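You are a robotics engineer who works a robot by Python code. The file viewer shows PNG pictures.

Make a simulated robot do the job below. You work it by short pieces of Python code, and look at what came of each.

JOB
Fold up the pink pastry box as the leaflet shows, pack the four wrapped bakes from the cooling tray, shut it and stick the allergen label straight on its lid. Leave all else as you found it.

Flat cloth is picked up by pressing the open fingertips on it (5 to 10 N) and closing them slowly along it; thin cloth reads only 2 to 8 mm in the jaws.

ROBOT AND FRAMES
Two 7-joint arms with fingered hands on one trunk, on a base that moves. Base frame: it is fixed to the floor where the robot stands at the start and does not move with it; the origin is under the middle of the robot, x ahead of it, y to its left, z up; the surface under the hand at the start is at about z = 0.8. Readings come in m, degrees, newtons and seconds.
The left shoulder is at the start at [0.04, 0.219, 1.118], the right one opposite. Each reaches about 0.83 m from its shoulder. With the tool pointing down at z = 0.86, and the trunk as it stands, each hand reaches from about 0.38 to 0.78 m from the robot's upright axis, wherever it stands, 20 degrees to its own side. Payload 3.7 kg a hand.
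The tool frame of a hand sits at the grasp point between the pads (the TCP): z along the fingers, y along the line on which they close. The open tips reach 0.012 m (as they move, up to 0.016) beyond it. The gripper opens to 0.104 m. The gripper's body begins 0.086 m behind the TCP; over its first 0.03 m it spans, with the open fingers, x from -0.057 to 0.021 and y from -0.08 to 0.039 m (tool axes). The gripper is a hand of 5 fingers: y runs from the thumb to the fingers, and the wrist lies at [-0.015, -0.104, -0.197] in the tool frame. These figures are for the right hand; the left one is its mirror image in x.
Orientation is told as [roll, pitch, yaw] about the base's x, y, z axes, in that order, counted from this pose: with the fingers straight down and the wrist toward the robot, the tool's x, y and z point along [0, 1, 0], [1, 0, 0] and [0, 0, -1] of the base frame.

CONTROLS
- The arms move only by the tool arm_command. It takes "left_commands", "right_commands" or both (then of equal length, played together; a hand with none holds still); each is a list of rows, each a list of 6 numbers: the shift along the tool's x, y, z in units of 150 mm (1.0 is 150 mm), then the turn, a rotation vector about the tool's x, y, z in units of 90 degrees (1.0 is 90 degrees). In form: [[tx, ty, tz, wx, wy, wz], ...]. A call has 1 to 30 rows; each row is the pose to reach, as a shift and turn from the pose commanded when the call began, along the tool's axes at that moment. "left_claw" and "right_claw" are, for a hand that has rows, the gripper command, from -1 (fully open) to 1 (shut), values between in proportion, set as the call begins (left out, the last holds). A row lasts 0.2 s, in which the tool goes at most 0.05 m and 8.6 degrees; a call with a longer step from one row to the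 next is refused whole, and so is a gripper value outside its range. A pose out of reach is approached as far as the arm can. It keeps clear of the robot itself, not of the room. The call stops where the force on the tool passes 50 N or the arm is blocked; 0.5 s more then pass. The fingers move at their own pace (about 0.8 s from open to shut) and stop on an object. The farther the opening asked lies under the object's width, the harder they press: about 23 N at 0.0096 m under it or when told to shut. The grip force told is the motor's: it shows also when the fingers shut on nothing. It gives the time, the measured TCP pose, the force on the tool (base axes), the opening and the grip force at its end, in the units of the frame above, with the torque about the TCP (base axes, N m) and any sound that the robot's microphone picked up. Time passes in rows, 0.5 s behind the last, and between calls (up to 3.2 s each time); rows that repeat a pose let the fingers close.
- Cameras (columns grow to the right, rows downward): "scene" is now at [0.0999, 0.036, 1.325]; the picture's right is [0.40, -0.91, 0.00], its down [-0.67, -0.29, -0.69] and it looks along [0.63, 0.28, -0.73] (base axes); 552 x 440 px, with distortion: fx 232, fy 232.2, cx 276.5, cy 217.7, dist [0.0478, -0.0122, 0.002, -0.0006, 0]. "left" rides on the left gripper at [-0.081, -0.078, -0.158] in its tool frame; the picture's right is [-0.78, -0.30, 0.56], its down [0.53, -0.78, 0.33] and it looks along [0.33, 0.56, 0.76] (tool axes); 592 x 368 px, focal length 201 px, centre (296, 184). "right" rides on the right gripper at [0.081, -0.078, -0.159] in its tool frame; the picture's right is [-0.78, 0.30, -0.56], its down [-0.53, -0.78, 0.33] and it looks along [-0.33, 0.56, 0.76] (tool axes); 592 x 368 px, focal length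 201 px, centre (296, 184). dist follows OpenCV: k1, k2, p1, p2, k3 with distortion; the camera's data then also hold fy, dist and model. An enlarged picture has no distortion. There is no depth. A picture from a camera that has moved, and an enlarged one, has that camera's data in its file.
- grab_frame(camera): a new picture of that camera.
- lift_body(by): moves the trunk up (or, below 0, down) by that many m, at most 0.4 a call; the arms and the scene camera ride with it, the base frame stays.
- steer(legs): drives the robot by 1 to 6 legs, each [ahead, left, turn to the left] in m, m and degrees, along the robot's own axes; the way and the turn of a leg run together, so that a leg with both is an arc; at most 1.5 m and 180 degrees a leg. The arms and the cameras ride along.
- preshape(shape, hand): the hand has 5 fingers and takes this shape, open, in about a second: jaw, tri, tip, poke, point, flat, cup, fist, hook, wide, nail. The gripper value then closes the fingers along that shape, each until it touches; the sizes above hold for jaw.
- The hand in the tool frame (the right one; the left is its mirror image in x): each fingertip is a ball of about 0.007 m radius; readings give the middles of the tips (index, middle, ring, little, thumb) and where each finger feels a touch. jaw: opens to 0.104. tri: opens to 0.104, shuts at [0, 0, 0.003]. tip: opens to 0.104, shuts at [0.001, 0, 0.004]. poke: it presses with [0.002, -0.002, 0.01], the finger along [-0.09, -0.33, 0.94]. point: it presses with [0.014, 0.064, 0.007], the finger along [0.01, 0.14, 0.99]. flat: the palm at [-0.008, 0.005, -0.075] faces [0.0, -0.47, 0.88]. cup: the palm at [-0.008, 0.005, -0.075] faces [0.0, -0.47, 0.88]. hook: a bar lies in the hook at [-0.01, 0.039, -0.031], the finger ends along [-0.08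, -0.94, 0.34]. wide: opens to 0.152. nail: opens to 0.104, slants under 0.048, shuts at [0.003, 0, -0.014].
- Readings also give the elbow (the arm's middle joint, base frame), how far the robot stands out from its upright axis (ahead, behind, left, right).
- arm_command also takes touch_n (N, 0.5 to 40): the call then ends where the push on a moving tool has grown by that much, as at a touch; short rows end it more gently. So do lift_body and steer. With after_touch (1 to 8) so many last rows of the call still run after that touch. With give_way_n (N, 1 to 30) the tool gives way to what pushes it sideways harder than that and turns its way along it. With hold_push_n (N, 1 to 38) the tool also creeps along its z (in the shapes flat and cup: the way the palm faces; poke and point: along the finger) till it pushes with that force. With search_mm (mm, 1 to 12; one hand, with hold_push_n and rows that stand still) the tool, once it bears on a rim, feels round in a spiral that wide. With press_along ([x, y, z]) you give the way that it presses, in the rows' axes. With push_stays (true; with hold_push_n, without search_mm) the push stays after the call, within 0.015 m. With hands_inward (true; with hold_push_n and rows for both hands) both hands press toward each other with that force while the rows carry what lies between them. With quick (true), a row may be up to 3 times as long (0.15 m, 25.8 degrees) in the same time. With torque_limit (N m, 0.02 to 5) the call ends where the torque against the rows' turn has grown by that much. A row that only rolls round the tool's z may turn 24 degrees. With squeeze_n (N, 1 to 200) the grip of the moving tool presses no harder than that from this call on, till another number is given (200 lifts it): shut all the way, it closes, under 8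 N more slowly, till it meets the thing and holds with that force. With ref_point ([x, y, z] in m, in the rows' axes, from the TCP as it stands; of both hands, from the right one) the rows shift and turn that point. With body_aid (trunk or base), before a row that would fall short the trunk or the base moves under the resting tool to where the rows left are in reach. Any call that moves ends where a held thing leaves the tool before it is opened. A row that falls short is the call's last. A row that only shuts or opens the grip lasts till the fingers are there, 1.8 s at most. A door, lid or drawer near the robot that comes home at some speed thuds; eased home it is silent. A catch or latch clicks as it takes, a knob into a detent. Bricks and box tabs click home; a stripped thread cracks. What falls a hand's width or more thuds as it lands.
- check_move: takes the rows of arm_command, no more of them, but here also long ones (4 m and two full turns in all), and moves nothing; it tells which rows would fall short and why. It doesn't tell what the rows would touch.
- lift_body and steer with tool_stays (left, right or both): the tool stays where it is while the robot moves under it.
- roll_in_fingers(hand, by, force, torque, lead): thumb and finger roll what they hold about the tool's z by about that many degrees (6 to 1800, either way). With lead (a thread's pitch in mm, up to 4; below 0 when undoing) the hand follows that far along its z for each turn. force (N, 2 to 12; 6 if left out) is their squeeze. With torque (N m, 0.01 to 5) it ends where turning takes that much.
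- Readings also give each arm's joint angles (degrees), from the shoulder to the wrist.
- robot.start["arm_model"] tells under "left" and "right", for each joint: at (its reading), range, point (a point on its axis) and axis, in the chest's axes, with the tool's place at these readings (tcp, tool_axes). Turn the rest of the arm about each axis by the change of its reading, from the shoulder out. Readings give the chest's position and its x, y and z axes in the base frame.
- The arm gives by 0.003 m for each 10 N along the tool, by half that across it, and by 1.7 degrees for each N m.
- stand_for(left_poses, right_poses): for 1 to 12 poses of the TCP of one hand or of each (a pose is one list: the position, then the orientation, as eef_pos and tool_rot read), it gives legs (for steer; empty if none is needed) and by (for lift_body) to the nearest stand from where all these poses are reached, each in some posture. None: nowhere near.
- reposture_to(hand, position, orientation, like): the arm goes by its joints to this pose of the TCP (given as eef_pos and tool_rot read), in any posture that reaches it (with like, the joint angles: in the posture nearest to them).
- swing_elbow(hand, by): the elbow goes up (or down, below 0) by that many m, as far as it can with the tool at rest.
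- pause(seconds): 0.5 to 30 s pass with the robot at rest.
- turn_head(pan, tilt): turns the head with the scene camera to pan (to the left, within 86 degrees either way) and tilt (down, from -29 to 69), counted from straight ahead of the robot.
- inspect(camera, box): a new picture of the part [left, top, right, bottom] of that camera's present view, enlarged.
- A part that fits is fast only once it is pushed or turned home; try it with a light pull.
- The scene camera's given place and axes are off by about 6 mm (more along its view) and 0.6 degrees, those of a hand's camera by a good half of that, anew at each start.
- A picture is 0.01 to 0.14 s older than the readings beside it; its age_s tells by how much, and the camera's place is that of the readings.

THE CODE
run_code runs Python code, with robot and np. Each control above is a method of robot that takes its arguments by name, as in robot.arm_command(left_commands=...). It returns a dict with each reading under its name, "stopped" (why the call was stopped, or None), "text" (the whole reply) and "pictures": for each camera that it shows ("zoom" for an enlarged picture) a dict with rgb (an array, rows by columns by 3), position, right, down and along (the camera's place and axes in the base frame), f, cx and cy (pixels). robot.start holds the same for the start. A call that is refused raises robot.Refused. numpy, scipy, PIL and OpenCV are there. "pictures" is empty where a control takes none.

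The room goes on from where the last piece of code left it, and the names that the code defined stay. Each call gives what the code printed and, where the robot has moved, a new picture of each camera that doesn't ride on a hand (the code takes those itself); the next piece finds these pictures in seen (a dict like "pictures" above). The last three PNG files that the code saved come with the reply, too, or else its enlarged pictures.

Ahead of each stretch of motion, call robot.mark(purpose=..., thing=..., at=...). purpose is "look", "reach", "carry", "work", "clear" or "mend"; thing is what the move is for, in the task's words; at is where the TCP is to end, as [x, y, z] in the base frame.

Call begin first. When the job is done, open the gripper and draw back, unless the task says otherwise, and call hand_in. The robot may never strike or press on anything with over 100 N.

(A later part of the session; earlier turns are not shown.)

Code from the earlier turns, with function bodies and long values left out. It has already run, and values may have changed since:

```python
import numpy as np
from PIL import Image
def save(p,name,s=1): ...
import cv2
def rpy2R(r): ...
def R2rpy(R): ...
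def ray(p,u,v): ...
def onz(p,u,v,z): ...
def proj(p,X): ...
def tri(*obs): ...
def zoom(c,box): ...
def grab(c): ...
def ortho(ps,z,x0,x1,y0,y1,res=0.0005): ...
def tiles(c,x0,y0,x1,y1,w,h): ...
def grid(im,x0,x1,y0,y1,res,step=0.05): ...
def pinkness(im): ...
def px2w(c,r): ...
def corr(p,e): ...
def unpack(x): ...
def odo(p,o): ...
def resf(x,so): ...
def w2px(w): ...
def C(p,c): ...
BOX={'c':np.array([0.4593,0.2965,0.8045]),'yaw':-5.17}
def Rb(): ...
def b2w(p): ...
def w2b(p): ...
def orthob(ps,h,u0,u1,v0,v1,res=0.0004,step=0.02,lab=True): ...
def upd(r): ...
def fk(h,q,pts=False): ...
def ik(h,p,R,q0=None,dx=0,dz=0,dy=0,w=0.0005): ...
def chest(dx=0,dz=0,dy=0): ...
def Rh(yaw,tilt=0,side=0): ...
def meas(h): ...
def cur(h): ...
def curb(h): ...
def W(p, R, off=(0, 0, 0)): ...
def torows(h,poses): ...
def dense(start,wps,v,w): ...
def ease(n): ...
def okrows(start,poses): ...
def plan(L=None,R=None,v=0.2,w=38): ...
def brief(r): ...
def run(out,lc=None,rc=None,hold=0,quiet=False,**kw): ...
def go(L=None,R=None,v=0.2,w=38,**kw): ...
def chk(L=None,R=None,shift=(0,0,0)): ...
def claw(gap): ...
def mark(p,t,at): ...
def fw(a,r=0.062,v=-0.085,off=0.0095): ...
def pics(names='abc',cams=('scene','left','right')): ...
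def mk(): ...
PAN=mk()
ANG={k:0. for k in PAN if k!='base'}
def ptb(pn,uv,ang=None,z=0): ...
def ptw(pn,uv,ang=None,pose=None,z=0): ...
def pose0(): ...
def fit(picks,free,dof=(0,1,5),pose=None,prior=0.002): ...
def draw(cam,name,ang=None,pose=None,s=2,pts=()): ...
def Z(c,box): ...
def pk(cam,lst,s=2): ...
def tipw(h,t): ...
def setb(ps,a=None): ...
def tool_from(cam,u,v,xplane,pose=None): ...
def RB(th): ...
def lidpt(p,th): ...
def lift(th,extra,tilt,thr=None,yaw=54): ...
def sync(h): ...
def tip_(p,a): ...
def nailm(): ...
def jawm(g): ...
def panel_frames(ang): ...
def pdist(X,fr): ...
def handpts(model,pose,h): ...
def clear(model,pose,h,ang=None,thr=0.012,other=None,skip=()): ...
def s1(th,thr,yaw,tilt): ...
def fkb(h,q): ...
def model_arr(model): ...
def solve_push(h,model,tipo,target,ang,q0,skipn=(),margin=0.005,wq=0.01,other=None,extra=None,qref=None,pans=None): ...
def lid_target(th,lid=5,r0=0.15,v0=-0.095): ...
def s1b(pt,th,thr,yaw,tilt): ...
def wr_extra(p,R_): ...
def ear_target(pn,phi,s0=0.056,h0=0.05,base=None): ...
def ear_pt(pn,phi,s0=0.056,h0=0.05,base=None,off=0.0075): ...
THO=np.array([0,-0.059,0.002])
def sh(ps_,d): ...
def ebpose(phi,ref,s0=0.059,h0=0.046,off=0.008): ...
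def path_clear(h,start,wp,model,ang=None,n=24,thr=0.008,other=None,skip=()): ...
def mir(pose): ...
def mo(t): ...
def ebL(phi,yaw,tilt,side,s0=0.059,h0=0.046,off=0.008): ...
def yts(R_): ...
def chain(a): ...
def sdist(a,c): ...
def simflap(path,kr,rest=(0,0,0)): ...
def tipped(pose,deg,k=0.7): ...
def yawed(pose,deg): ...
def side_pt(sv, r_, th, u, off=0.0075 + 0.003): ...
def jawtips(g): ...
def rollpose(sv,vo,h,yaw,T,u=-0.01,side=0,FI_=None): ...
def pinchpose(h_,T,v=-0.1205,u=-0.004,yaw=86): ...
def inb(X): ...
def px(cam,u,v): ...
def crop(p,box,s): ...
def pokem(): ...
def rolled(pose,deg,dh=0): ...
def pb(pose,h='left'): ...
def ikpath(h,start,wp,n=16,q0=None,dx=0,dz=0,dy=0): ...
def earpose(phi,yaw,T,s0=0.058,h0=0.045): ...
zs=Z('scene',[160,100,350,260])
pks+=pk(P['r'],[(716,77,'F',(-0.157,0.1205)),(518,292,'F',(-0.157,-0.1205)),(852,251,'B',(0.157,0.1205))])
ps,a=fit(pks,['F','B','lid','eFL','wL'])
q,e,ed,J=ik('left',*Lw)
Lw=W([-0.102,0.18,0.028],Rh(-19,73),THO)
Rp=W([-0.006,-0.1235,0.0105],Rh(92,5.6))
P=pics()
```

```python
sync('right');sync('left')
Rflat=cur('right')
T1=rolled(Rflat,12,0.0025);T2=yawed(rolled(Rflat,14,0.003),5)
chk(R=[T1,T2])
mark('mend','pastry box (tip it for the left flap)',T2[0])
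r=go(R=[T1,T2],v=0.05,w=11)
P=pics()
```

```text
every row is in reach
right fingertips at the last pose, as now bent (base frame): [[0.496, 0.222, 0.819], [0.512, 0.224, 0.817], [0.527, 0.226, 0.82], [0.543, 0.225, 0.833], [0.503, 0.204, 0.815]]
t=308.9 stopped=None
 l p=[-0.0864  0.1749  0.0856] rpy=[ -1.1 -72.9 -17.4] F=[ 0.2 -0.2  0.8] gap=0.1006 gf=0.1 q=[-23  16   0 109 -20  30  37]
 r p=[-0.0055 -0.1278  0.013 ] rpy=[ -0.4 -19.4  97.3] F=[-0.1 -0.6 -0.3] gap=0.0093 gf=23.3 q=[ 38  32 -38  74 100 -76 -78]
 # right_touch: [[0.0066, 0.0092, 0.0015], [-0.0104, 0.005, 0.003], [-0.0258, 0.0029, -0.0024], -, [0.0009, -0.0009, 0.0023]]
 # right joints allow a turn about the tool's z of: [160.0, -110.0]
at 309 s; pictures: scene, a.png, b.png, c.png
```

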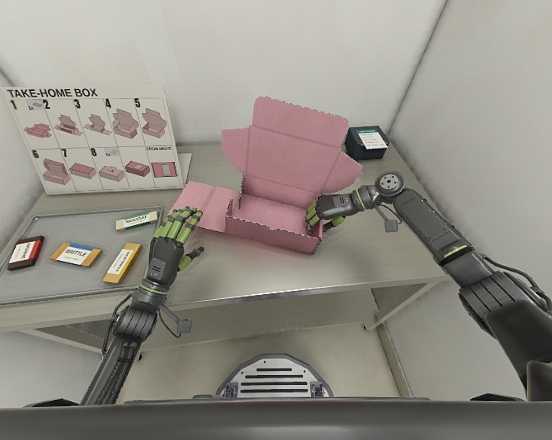

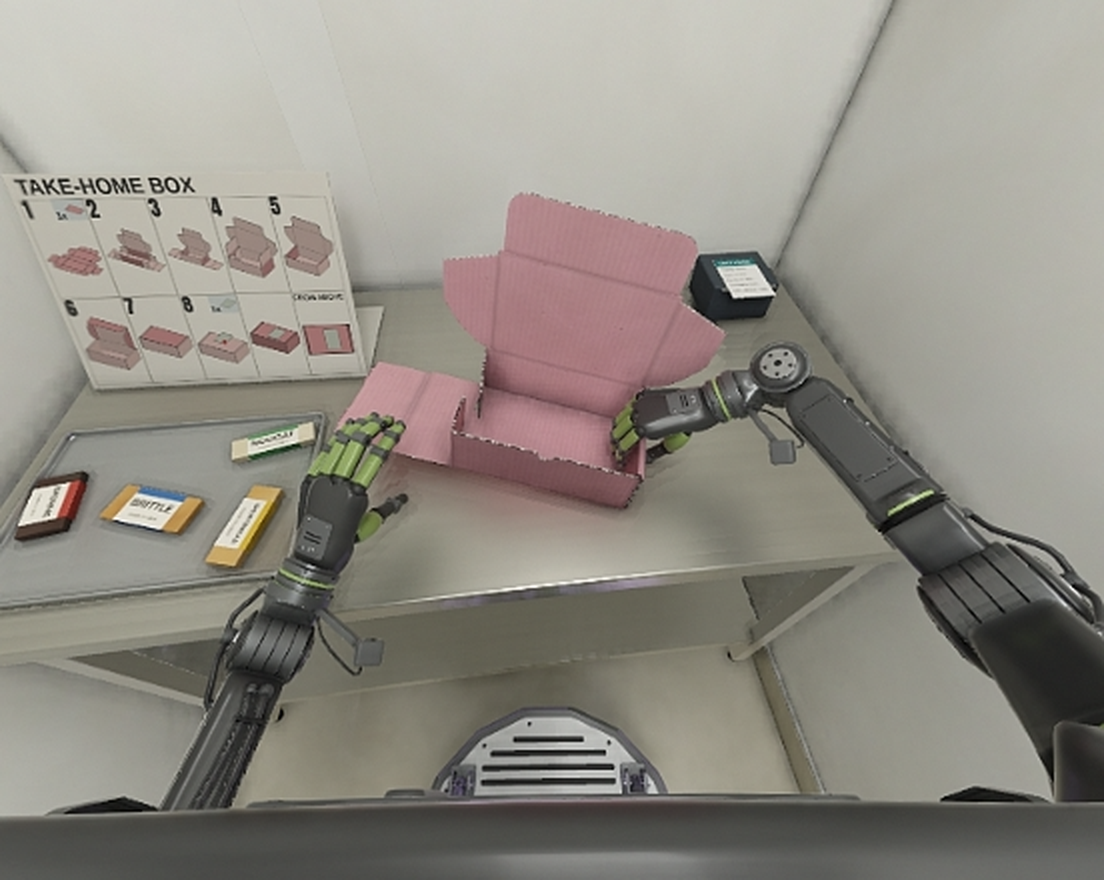

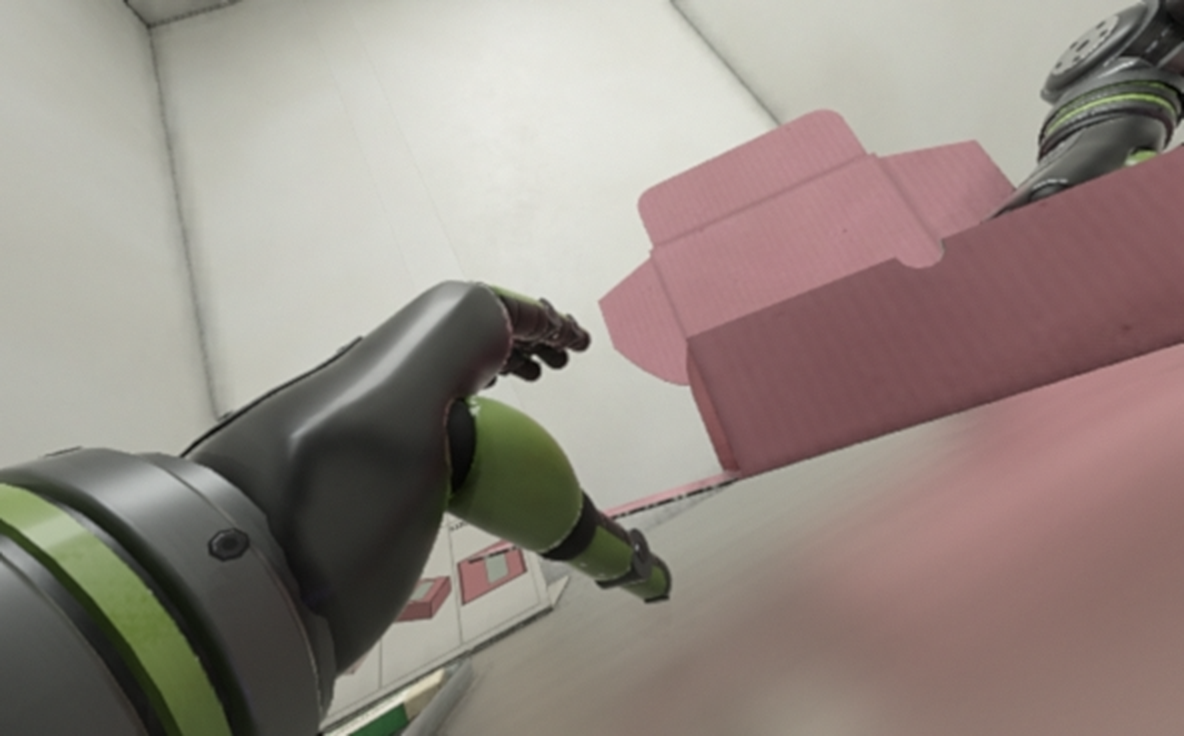

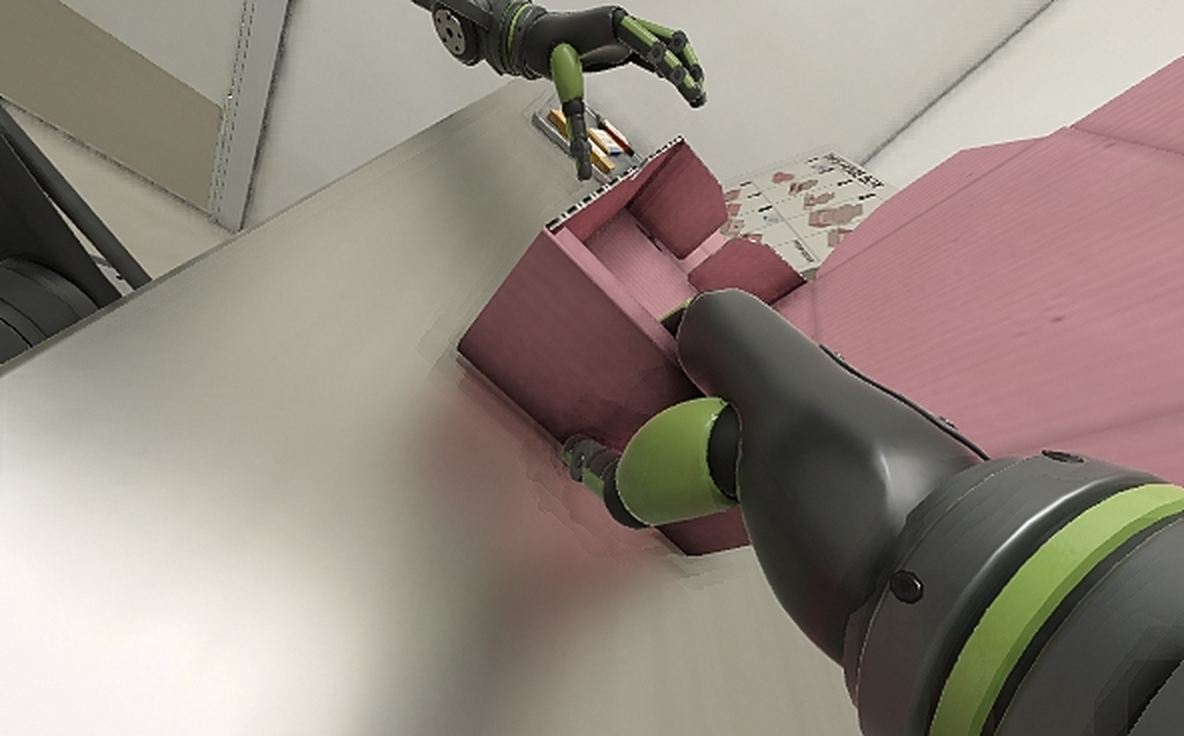

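```python
zs=Z('scene',[160,90,370,265]);save(zs,'a.png',2)
```

```text
at 309 s; pictures: a.png
```

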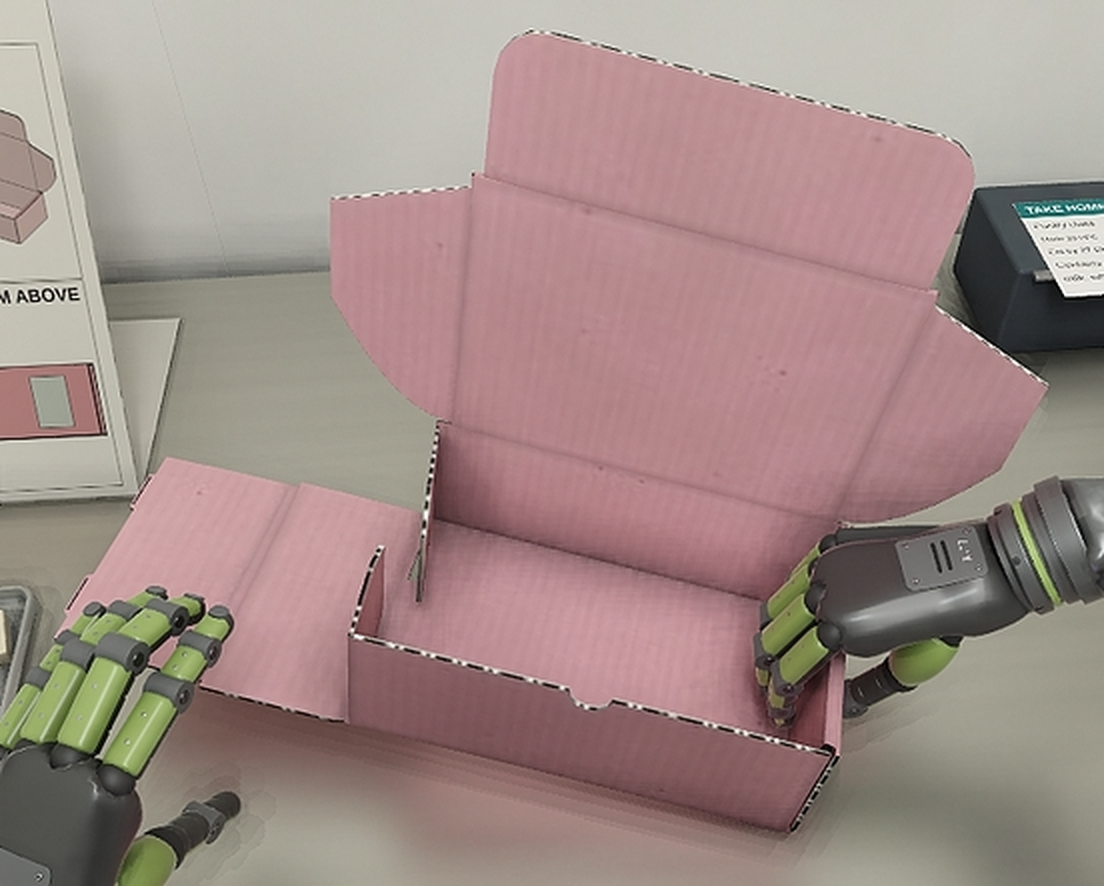

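```python
pks=pk(zs,[(351,634,'F',(-0.157,0.1205)),(825,752,'F',(-0.157,-0.1205)),(592,706,'F',(-0.147,0)),(345,719,'oL',(-0.08,0.124)),(168,459,'iL',(0.073,0.285)),(474,175,'lid',(0.31,0.1125)),(936,291,'lid',(0.31,-0.1125)),(441,423,'B',(0.157,0.1205)),(331,199,'wL',(0.28,0.181)),(380,547,'eFL',(-0.139,0.195)),(302,483,'oL',(0.08,0.202)),(792,828,'oR',(-0.08,-0.124))])
pks+=pk(P['l'],[(688,338,'F',(-0.157,0.1205)),(739,472,'oL',(-0.08,0.124)),(922,268,'F',(-0.147,0))])
pks+=pk(P['r'],[(682,139,'F',(-0.157,0.1205)),(551,229,'F',(-0.157,-0.1205)),(808,278,'B',(0.157,0.1205))])
ps,a=fit(pks,['F','B','lid','oL'],dof=(0,1,2,3,4,5))
for pn,uv in [('oL',(-0.08,0.124)),('oL',(-0.08,0.202)),('oL',(0.08,0.202)),('iL',(-0.073,0.285)),('base',(-0.079,-0.124)),('base',(0.079,-0.124))]:
    print(pn,uv,w2b(ptw(pn,uv,a,ps)).round(4))
print(w2b(tipw('left',THO)))
draw(zs,'a.png',a,ps);draw(P['l'],'b.png',a,ps)
```

```text
pose [ 0.5171  0.3309  0.8264  8.6315  1.2039 -3.5055] {'F': 87.6, 'B': 91.8, 'lid': -5.8, 'oL': -0.5} res mm [1.4 3.6 1.5 0.8 0.3 0.7 0.5 3.6 0.7 1.2 1.3 0.9 1.2 2.8 2.  3.  1.6 2.5]
oL (-0.08, 0.124) [-0.0527  0.1237  0.0431]
oL (-0.08, 0.202) [-0.0444  0.2005  0.0542]
oL (0.08, 0.202) [0.1147 0.1839 0.0508]
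iL (-0.073, 0.285) [-0.0287  0.2815  0.0658]
base (-0.079, -0.124) [-0.0779 -0.1202  0.0059]
base (0.079, -0.124) [ 0.0792 -0.1366  0.0026]
[-0.1011  0.1795  0.0286]
at 309 s; pictures: a.png, b.png
```

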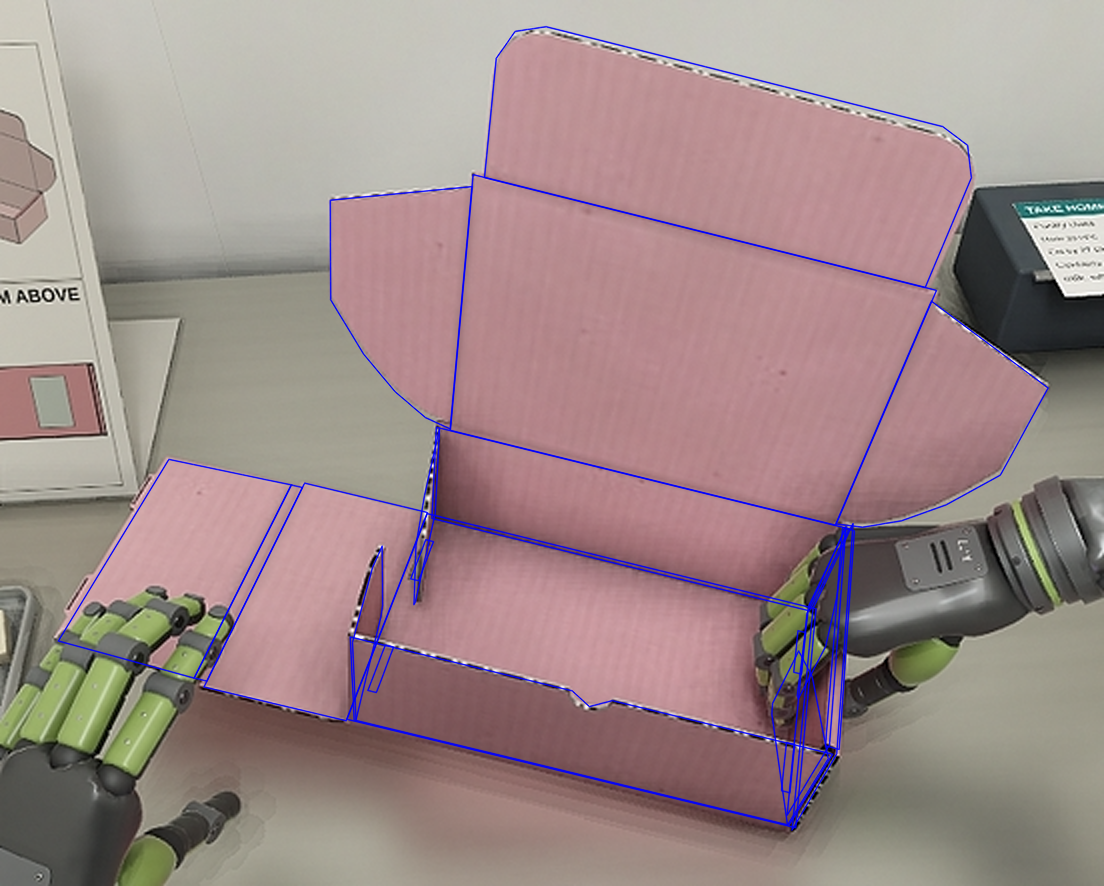

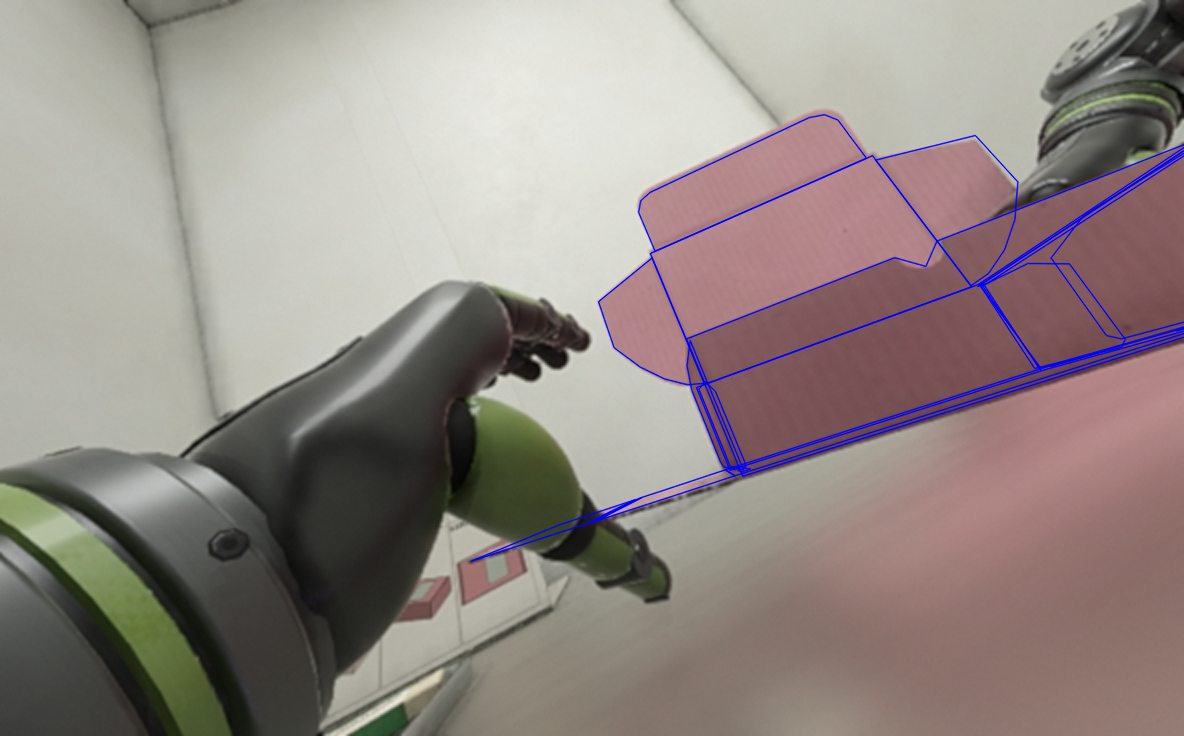

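```python
mid=(ptw('base',(-0.079,-0.124),a,ps)+ptw('base',(0.079,-0.124),a,ps))/2
Rcur=cur('right');Lcur=cur('left')
BOX['yaw']=ps[5];BOX['c']=np.array([*(mid[:2]+0.124*Rb()[:2,1]),0.8035]);print(BOX)
print(pb(Rcur),pb(Lcur),w2b(tipw('left',THO)))
seq=[(0.108,0.142,54,62),(0.098,0.114,62,56),(0.052,0.117,66,57),(0.010,0.117,71,56),(-0.029,0.108,76,47),(-0.050,0.088,81,28),(-0.054,0.066,84,13),(-0.055,0.05,85,6),(-0.0555,0.036,86,3)]
q=None
for s_ in seq:
    p_=rollpose(1,*s_);q,e,ed,J=ik('left',*p_,q0=q);print(s_,np.round(q),round(e,4),round(ed,1),w2b(J[5]).round(3))
p_=W([-0.004,0.1145,0.016],Rh(-89,4));q,e,ed,J=ik('left',*p_,q0=q);print(np.round(q),e,ed)
for pt in [(0.301,0.367),(0.394,-0.064),(0.545,0.685),(0.286,0.621),(0.63,0.69)]: print(w2b([*pt,0.8]).round(3))
```

```text
{'c': array([0.5168, 0.3323, 0.8035]), 'yaw': np.float64(-3.505504026473225)}
(array([-0.0067, -0.1232,  0.0134]), array([103.3,  19.5,  -0.5])) (array([-0.1191,  0.1687,  0.0852]), array([-11.4,  72.9,  -1.1])) [-0.1331  0.1716  0.0286]
(0.108, 0.142, 54, 62) [ 27.  41. -21.  62. -32.  70.  79.] 0.0 0.0 [-0.142  0.436  0.115]
(0.098, 0.114, 62, 56) [ 35.  39. -27.  51. -38.  80.  79.] 0.0 0.0 [-0.113  0.443  0.113]
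(0.052, 0.117, 66, 57) [ 35.  36. -29.  55. -39.  78.  80.] 0.0 0.0 [-0.097  0.404  0.111]
(0.01, 0.117, 71, 56) [ 37.  33. -32.  57. -41.  78.  81.] 0.0 0.0 [-0.077  0.369  0.116]
(-0.029, 0.108, 76, 47) [ 41.  33. -38.  61. -48.  75.  87.] 0.0 0.0 [-0.056  0.332  0.145]
(-0.05, 0.088, 81, 28) [ 49.  33. -48.  67. -63.  73.  99.] 0.0 0.0 [-0.031  0.289  0.201]
(-0.054, 0.066, 84, 13) [ 56.  32. -56.  69. -74.  74. 107.] 0.0 0.0 [-0.016  0.25   0.231]
(-0.055, 0.05, 85, 6) [ 58.  31. -60.  70. -80.  74. 111.] 0.0 0.0 [-0.011  0.227  0.236]
(-0.0555, 0.036, 86, 3) [ 59.  29. -61.  69. -82.  74. 111.] 0.0 0.0 [-0.007  0.217  0.23 ]
[ 59.  26. -61.  59. -80.  77. 101.] 5.738454777082981e-07 0.0008451282576878004
[-0.217  0.021 -0.003]
[-0.098 -0.403 -0.003]
[ 0.007  0.354 -0.003]
[-0.248  0.274 -0.003]
[ 0.091  0.364 -0.003]
at 309 s; pictures: none, as the robot has not moved
```

```python
zr=Z('right',[190,0,370,112])
im=cv2.resize(zr['rgb'],None,fx=2,fy=2,interpolation=cv2.INTER_CUBIC)
p,R_=meas('left');wp_=p+R_@np.array([0.015,-0.104,-0.197])
print(w2b(wp_))
for dz in [0,-0.03,-0.04,-0.05]:
    u,v=(proj(zr,wp_+[0,0,dz])[0]+.5)*2;cv2.drawMarker(im,(int(u),int(v)),(255,0,0),cv2.MARKER_CROSS,12,1)
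Image.fromarray(im).save('a.png')
```

```text
[-0.3285  0.2302  0.044 ]
at 309 s; pictures: a.png
```

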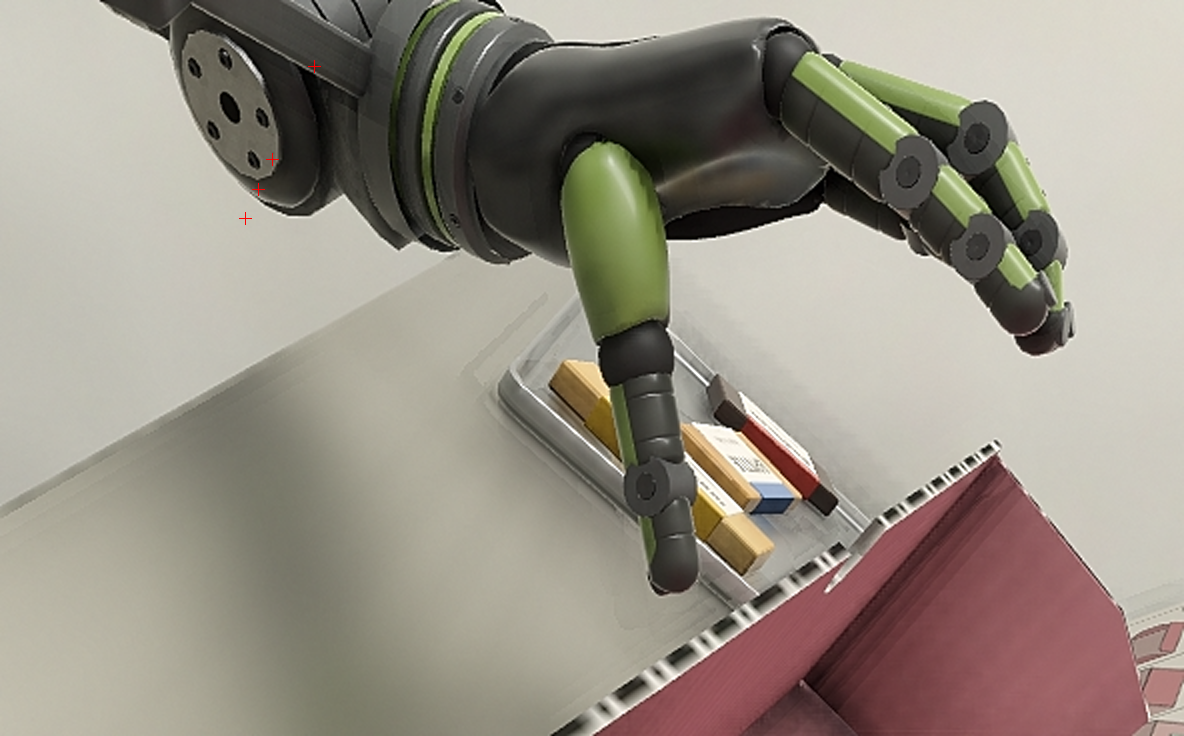

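```python
def wristpt(pose,h='left'): return w2b(pose[0]+pose[1]@np.array([0.015 if h=='left' else -0.015,-0.104,-0.197]))
La=W([-0.092,0.174,0.025],Rh(-11,69),THO)
Lin=W([-0.053,0.176,0.026],Rh(-11,68),THO)
print(wristpt(La),wristpt(Lin))
for th,yaw,T,u in [(36,-11,68,-0.053),(45,-13,69,-0.054),(55,-16,70,-0.055),(65,-20,72,-0.056),(75,-24,73,-0.056),(84,-27,74,-0.056),(92,-28,74,-0.056)]:
    p_=W(side_pt(1,0.061,th,u),Rh(yaw,T),THO)
    print(th,yaw,T,wristpt(p_).round(3),clear(jawm(0.104),p_,'left',{'oL':th},thr=0.008))
T3=rolled(cur('right'),4,0.0)
mark('reach','left side flap of the pastry box',Lin[0])
r=go(L=[La],R=[T3],v=0.07,w=8)
P=pics()
```

```text
[-0.2873  0.2273  0.0543] [-0.2478  0.2291  0.0588]
36 -11 68 [-0.248  0.232  0.06 ] {'thD/oL': -6, 'thP/oL': -10, 'thD/sL': 0, 'thP/sL': -5, 'thD/iL': 7, 'thP/iL': 1}
45 -13 69 [-0.247  0.234  0.065] {'thD/oL': -3, 'thP/oL': -7, 'thD/sL': 0, 'thP/sL': -5, 'thD/iL': 6, 'thP/iL': 0}
55 -16 70 [-0.245  0.237  0.069] {'thD/oL': -1, 'thP/oL': -3, 'thD/sL': 2, 'thP/sL': -2, 'thD/iL': 7, 'thP/iL': 1}
65 -20 72 [-0.242  0.242  0.069] {'thD/oL': -1, 'thP/oL': 2, 'thD/sL': 5, 'thP/sL': 3, 'thP/iL': 6}
75 -24 73 [-0.236  0.245  0.07 ] {'thD/oL': -1, 'thP/oL': 5, 'thD/sL': 8, 'thP/sL': 7, 'riD/iL': 6}
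84 -27 74 [-0.231  0.245  0.07 ] {'thD/eFL': 6, 'thD/oL': -1, 'thP/oL': 7, 'miD/iL': 5, 'riD/iL': 7}
92 -28 74 [-0.229  0.24   0.071] {'thD/eFL': -2, 'thD/oL': -1, 'ixD/iL': 7, 'miD/iL': 5}
t=310.2 stopped=None
 l p=[-0.0762  0.1705  0.0795] rpy=[  0.3 -69.1 -11.5] F=[ 0.5 -0.3  0. ] gap=0.1006 gf=0.1 q=[-16  18  -4 106 -21  22  38]
 r p=[-0.0058 -0.1243  0.0134] rpy=[ -1.4 -23.2 103.6] F=[-0.3  0.8 -0.6] gap=0.0100 gf=22.9 q=[ 37  32 -36  72 103 -76 -82]
 # right_touch: [[0.0065, 0.009, 0.0028], [-0.0104, 0.0049, 0.0034], [-0.0262, 0.0027, -0.0015], -, [0.0014, -0.0014, 0.0025]]
 # left joints allow a turn about the tool's z of: [210.0, -50.0]
 # right joints allow a turn about the tool's z of: [160.0, -110.0]
at 310 s; pictures: scene, a.png, b.png, c.png
```

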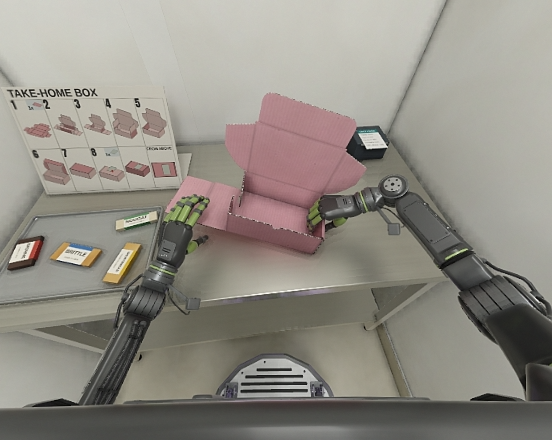

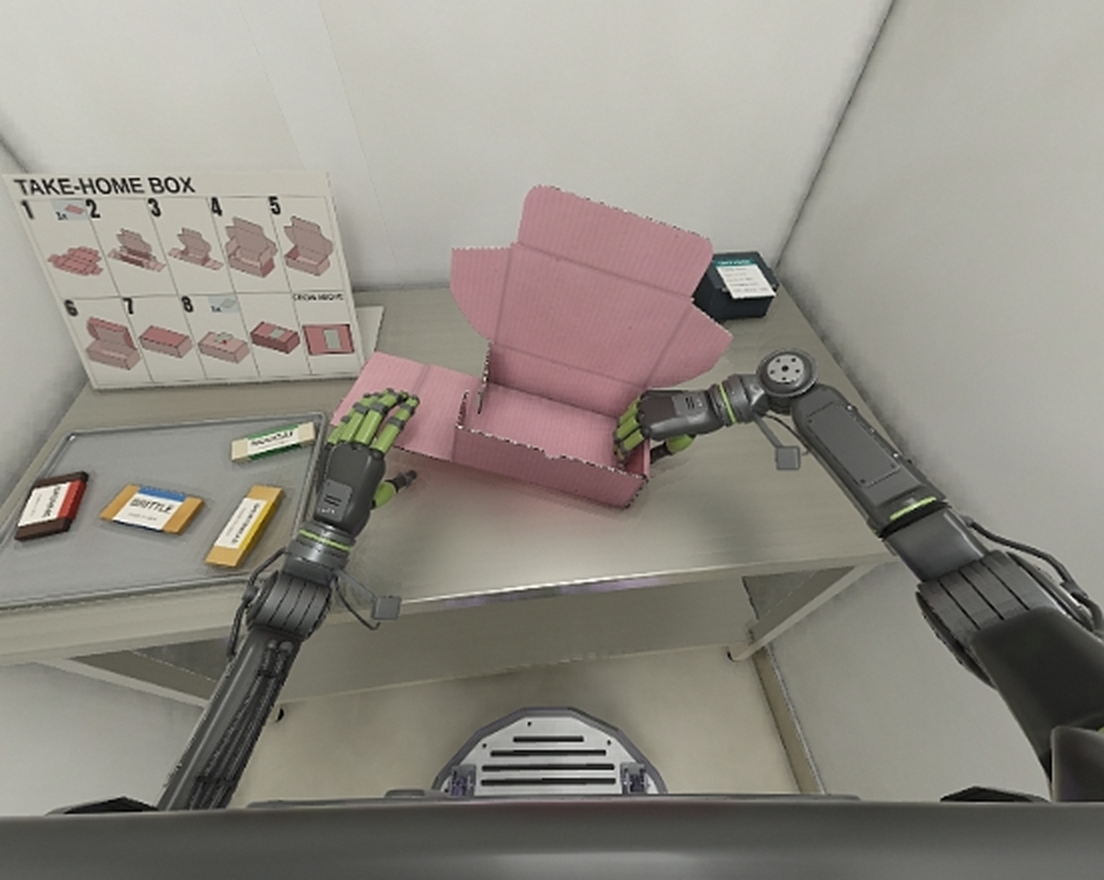

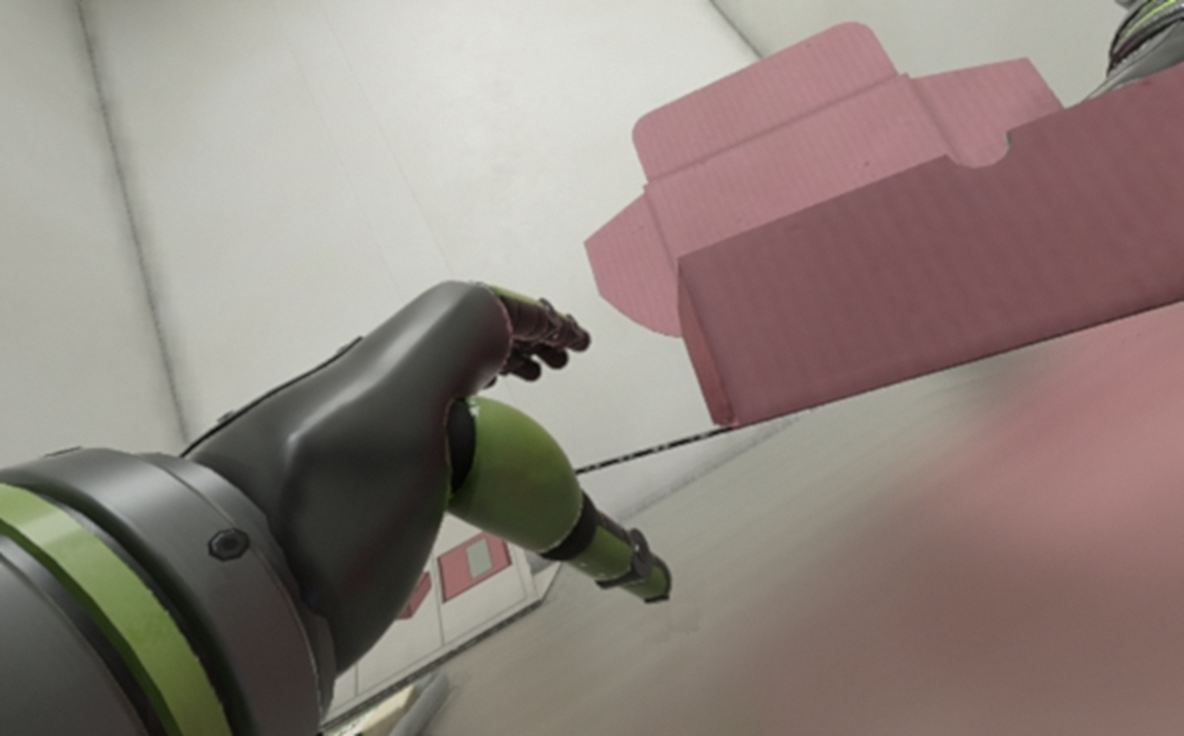

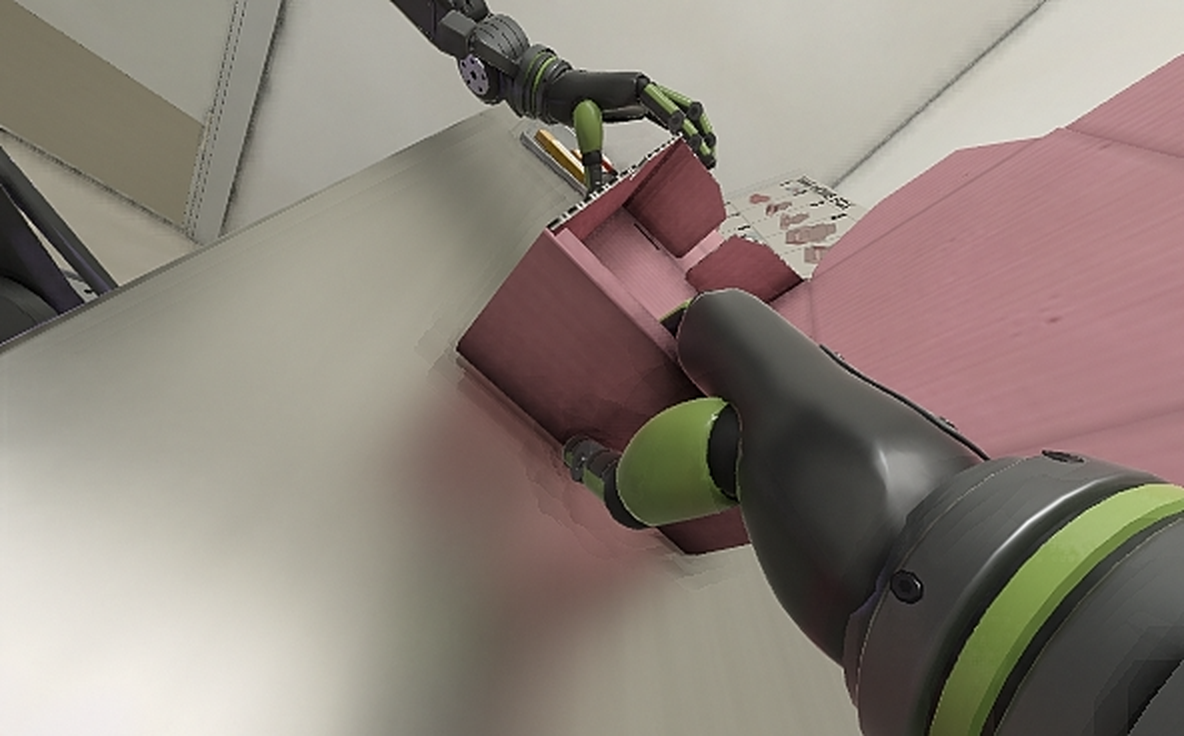

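```python
Lin=W([-0.049,0.175,0.030],Rh(-12,71),THO)
print(wristpt(Lin))
r=go(L=[Lin],v=0.09)
mark('work','left side flap of the pastry box',Lin[0])
T4=rolled(cur('right'),-5,-0.002)
r=go(R=[T4],w=9)
P=pics()
```

```text
[-0.2443  0.2318  0.0522]
t=311.3 stopped=None
 l p=[-0.0328  0.17    0.0876] rpy=[  0.9 -71.2 -13. ] F=[-0.6 -0.  -0.3] gap=0.1006 gf=0.0 q=[ -7  17  -6 100 -20  23  39]
 r p=[-0.0058 -0.1244  0.0131] rpy=[ -1.4 -23.2 103.6] F=[ 0.6 -0.4 -0.7] gap=0.0093 gf=22.9 q=[ 37  32 -36  73 103 -76 -82]
 # right_touch: [[0.0059, 0.009, 0.0021], [-0.0102, 0.0046, 0.0026], [-0.0258, 0.0035, -0.0007], -, [0.0013, -0.0027, 0.0027]]
 # left joints allow a turn about the tool's z of: [220.0, -50.0]
t=312.3 stopped=None
 l p=[-0.0331  0.1701  0.0876] rpy=[  1.2 -71.2 -13.1] F=[-0.2 -1.  -0.9] gap=0.1007 gf=0.0 q=[ -7  17  -6 100 -21  23  39]
 r p=[-0.0071 -0.1228  0.0131] rpy=[ -0.5 -18.4 103.3] F=[ 0.2 -0.6  0.2] gap=0.0093 gf=23.2 q=[ 38  32 -39  75  99 -75 -77]
 # left_touch: [-, -, -, -, [-0.0024, -0.0371, -0.037]]
 # right_touch: [[0.0064, 0.0087, 0.0023], [-0.0098, 0.0046, 0.0028], [-0.0256, 0.002, -0.001], -, [0.0012, -0.0019, 0.0017]]
 # right joints allow a turn about the tool's z of: [160.0, -110.0]
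at 312 s; pictures: scene, a.png, b.png, c.png
```

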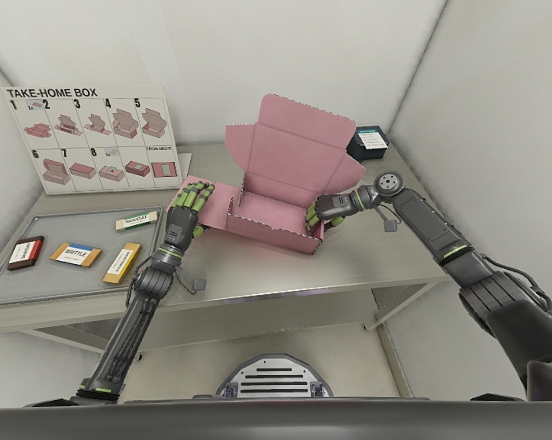

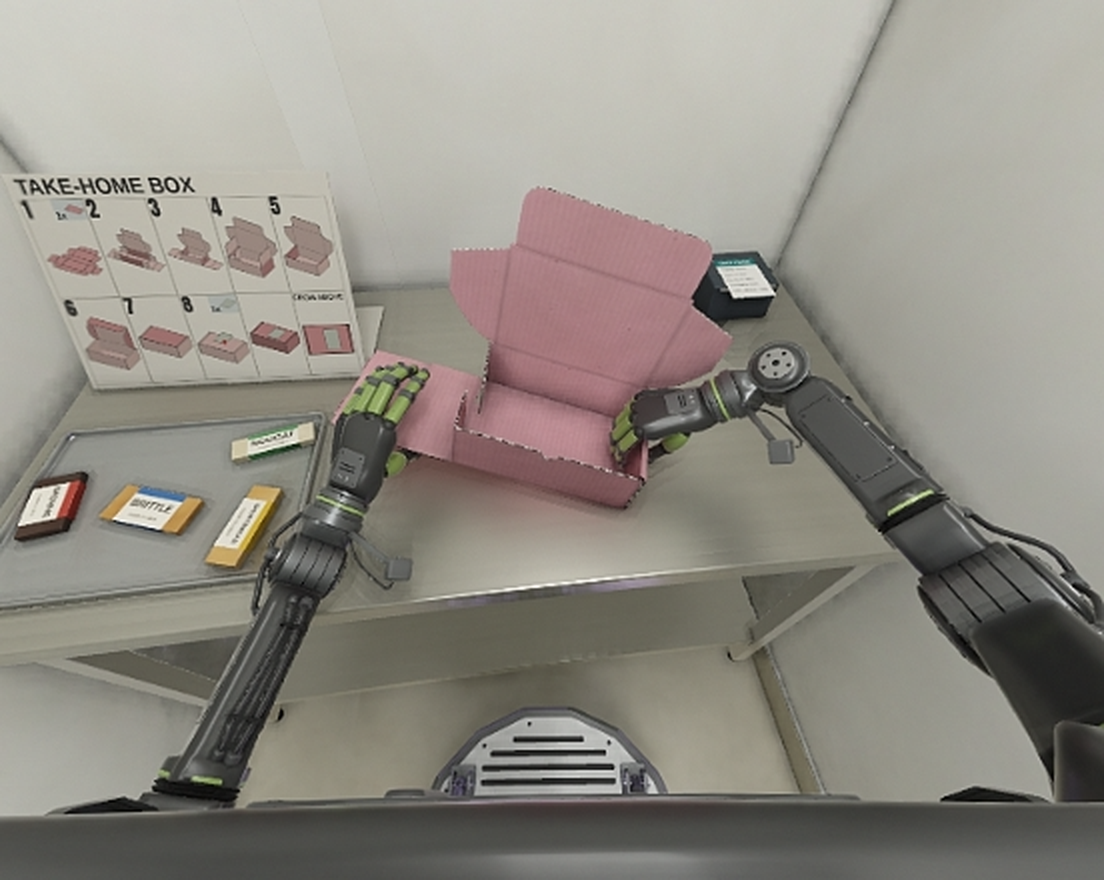

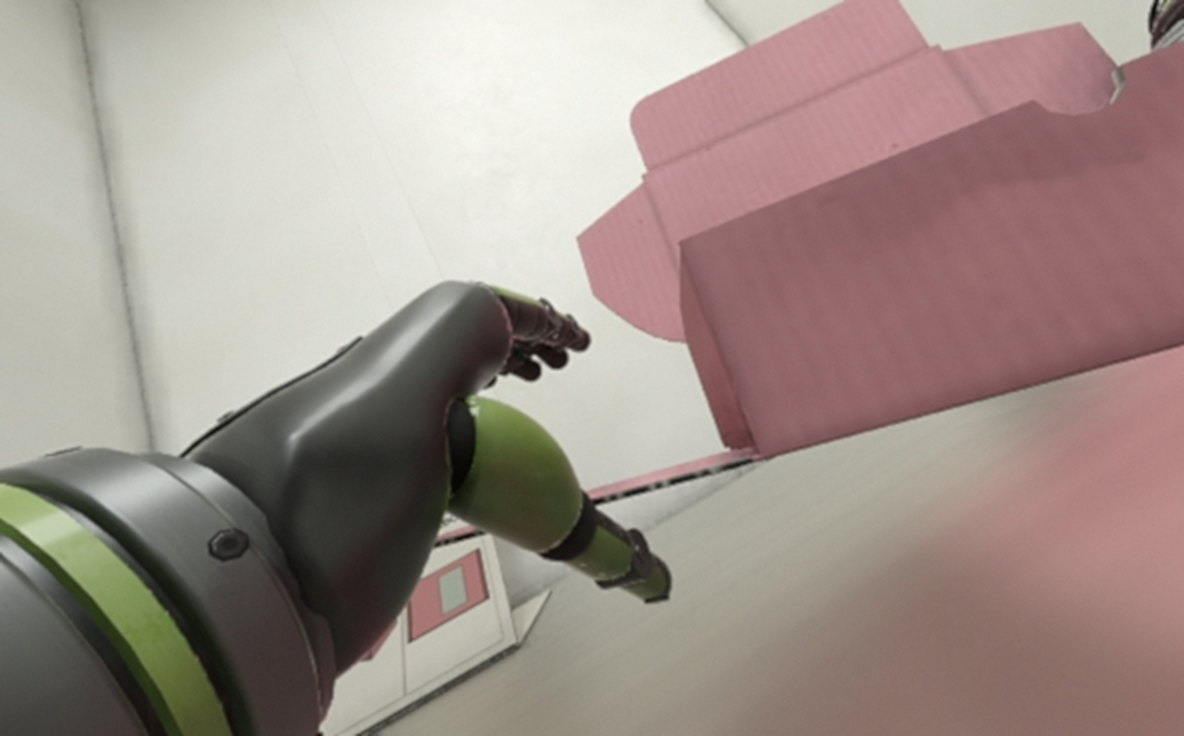

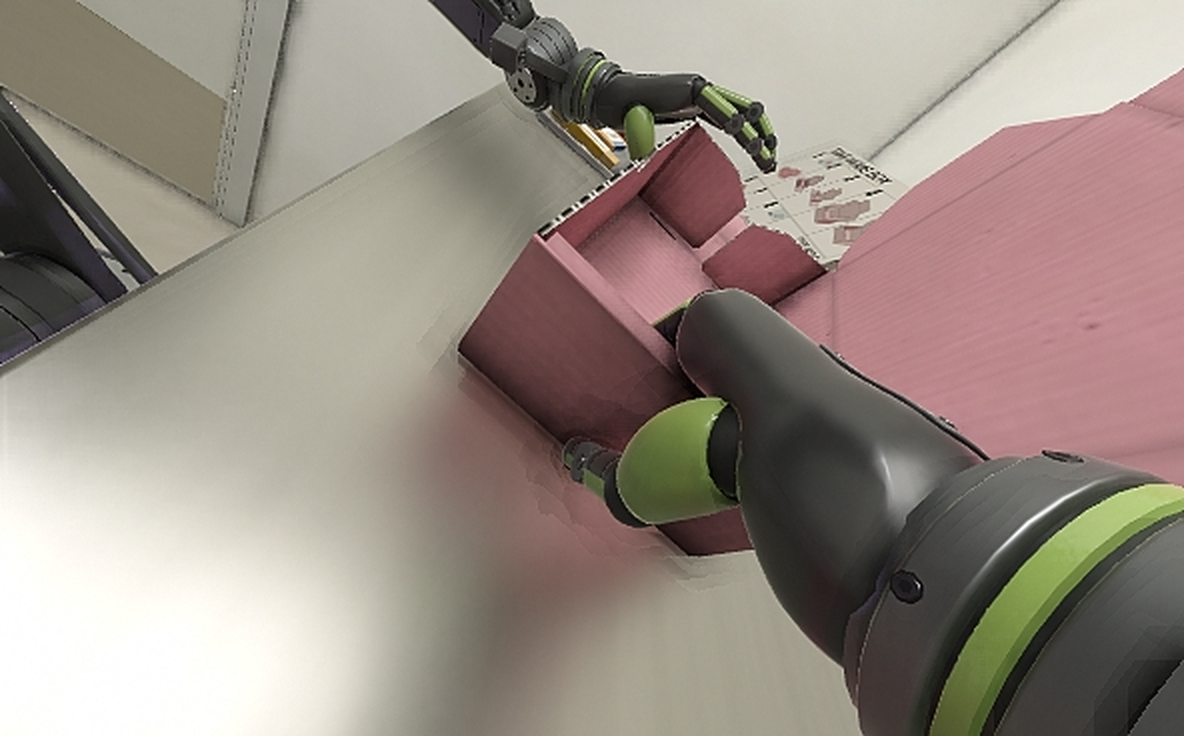

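```python
sync('right');sync('left');print(pb(cur('right')))
ANG.update(eFR=90,eBR=90)
ra=W([-0.008,-0.1235,0.020],Rh(102,17))
rb=W([-0.010,-0.122,0.028],Rh(97,8))
rc_=W([-0.012,-0.119,0.034],Rh(92,-2))
for g,p_ in [(0.012,cur('right')),(0.05,ra),(0.08,rb),(0.104,rb),(0.104,rc_)]:
    print(g,clear(jawm(g),rolled(p_,-14),'right',thr=0.008,skip=('table','eFR','eBR')),clear(jawm(g),p_,'right',thr=0.008,skip=tuple(PAN)))
```

```text
(array([-0.0066, -0.123 ,  0.0112]), array([103.3,  18.4,  -0.5]))
0.012 {'thD/base': 2, 'ixD/base': 0, 'miD/base': -1, 'riD/base': 2, 'handI/oR': 8, 'thD/oR': -1, 'thP/oR': 5, 'thenar/oR': 3, 'ixD/oR': 6, 'hand/sR': 5, 'handI/sR': 4, 'handL/sR': 8, 'thenar/sR': 4, 'hand/iR': 5, 'handI/iR': 4, 'handL/iR': 8, 'thD/iR': 6, 'ixD/iR': -1, 'miD/iR': 3, 'riD/iR': 7, 'cuff/wR': 6, 'wrist/wR': -8} {'thD/table': -1, 'ixD/table': 7, 'miD/table': 7}
0.05 {'wrist/wR': -1} {'thD/table': 3}
0.08 {} {}
0.104 {'miD/base': 8} {}
0.104 {'ixD/base': 3, 'miD/base': 3, 'riD/base': 7} {}
at 312 s; pictures: scene
```

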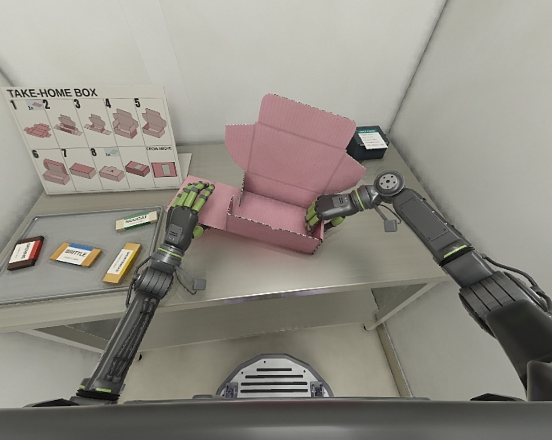

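```python
r=run({'left':[sh(cur('left'),(0,0,-0.002))]*2},lc=claw(0.058))
ra=W([-0.008,-0.123,0.017],Rh(101.5,17.5))
mark('reach','floor of the pastry box (hold down)',rc_[0])
r=run({'right':[sh(cur('right'),(0,0,0.003)),ra]},rc=claw(0.045),quiet=True)
r=go(R=[rb,rc_],v=0.05,w=24,rc=-1)
P=pics()
```

```text
t=313.2 stopped=None
 l p=[-0.0325  0.1712  0.0845] rpy=[  1.2 -71.2 -13.1] F=[ 0.1  0.5 -0.8] gap=0.0657 gf=0.0 q=[ -7  17  -6  99 -20  24  38]
 r p=[-0.0075 -0.1228  0.013 ] rpy=[ -0.5 -18.6 103.4] F=[ 0.2  0.4 -0.2] gap=0.0091 gf=22.8 q=[ 38  32 -39  75  99 -75 -77]
 # left_touch: [-, -, -, -, [-0.0028, -0.0339, -0.0373]]
 # right_touch: [[0.0071, 0.0083, 0.0021], [-0.0106, 0.0046, 0.0026], [-0.0257, 0.0021, -0.0018], -, [-0.0005, -0.0021, 0.0019]]
 # left joints allow a turn about the tool's z of: [220.0, -50.0]
t=316.0 stopped=None
 l p=[-0.0326  0.1711  0.0843] rpy=[  0.9 -71.2 -13.2] F=[-0.8 -0.1 -0.9] gap=0.0577 gf=0.0 q=[ -7  17  -6  99 -20  24  38]
 r p=[-0.0115 -0.1192  0.0357] rpy=[ 0.   1.9 91.9] F=[0.1 0.  0. ] gap=0.1015 gf=0.0 q=[ 45  34 -48  91  77 -75 -43]
 # left_touch: [-, -, -, -, [-0.0015, -0.0353, -0.0379]]
 # right_touch: [-, [-0.0067, 0.062, 0.0111], -, -, -]
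 # right joints allow a turn about the tool's z of: [120.0, -140.0]
at 316 s; pictures: scene, a.png, b.png, c.png
```

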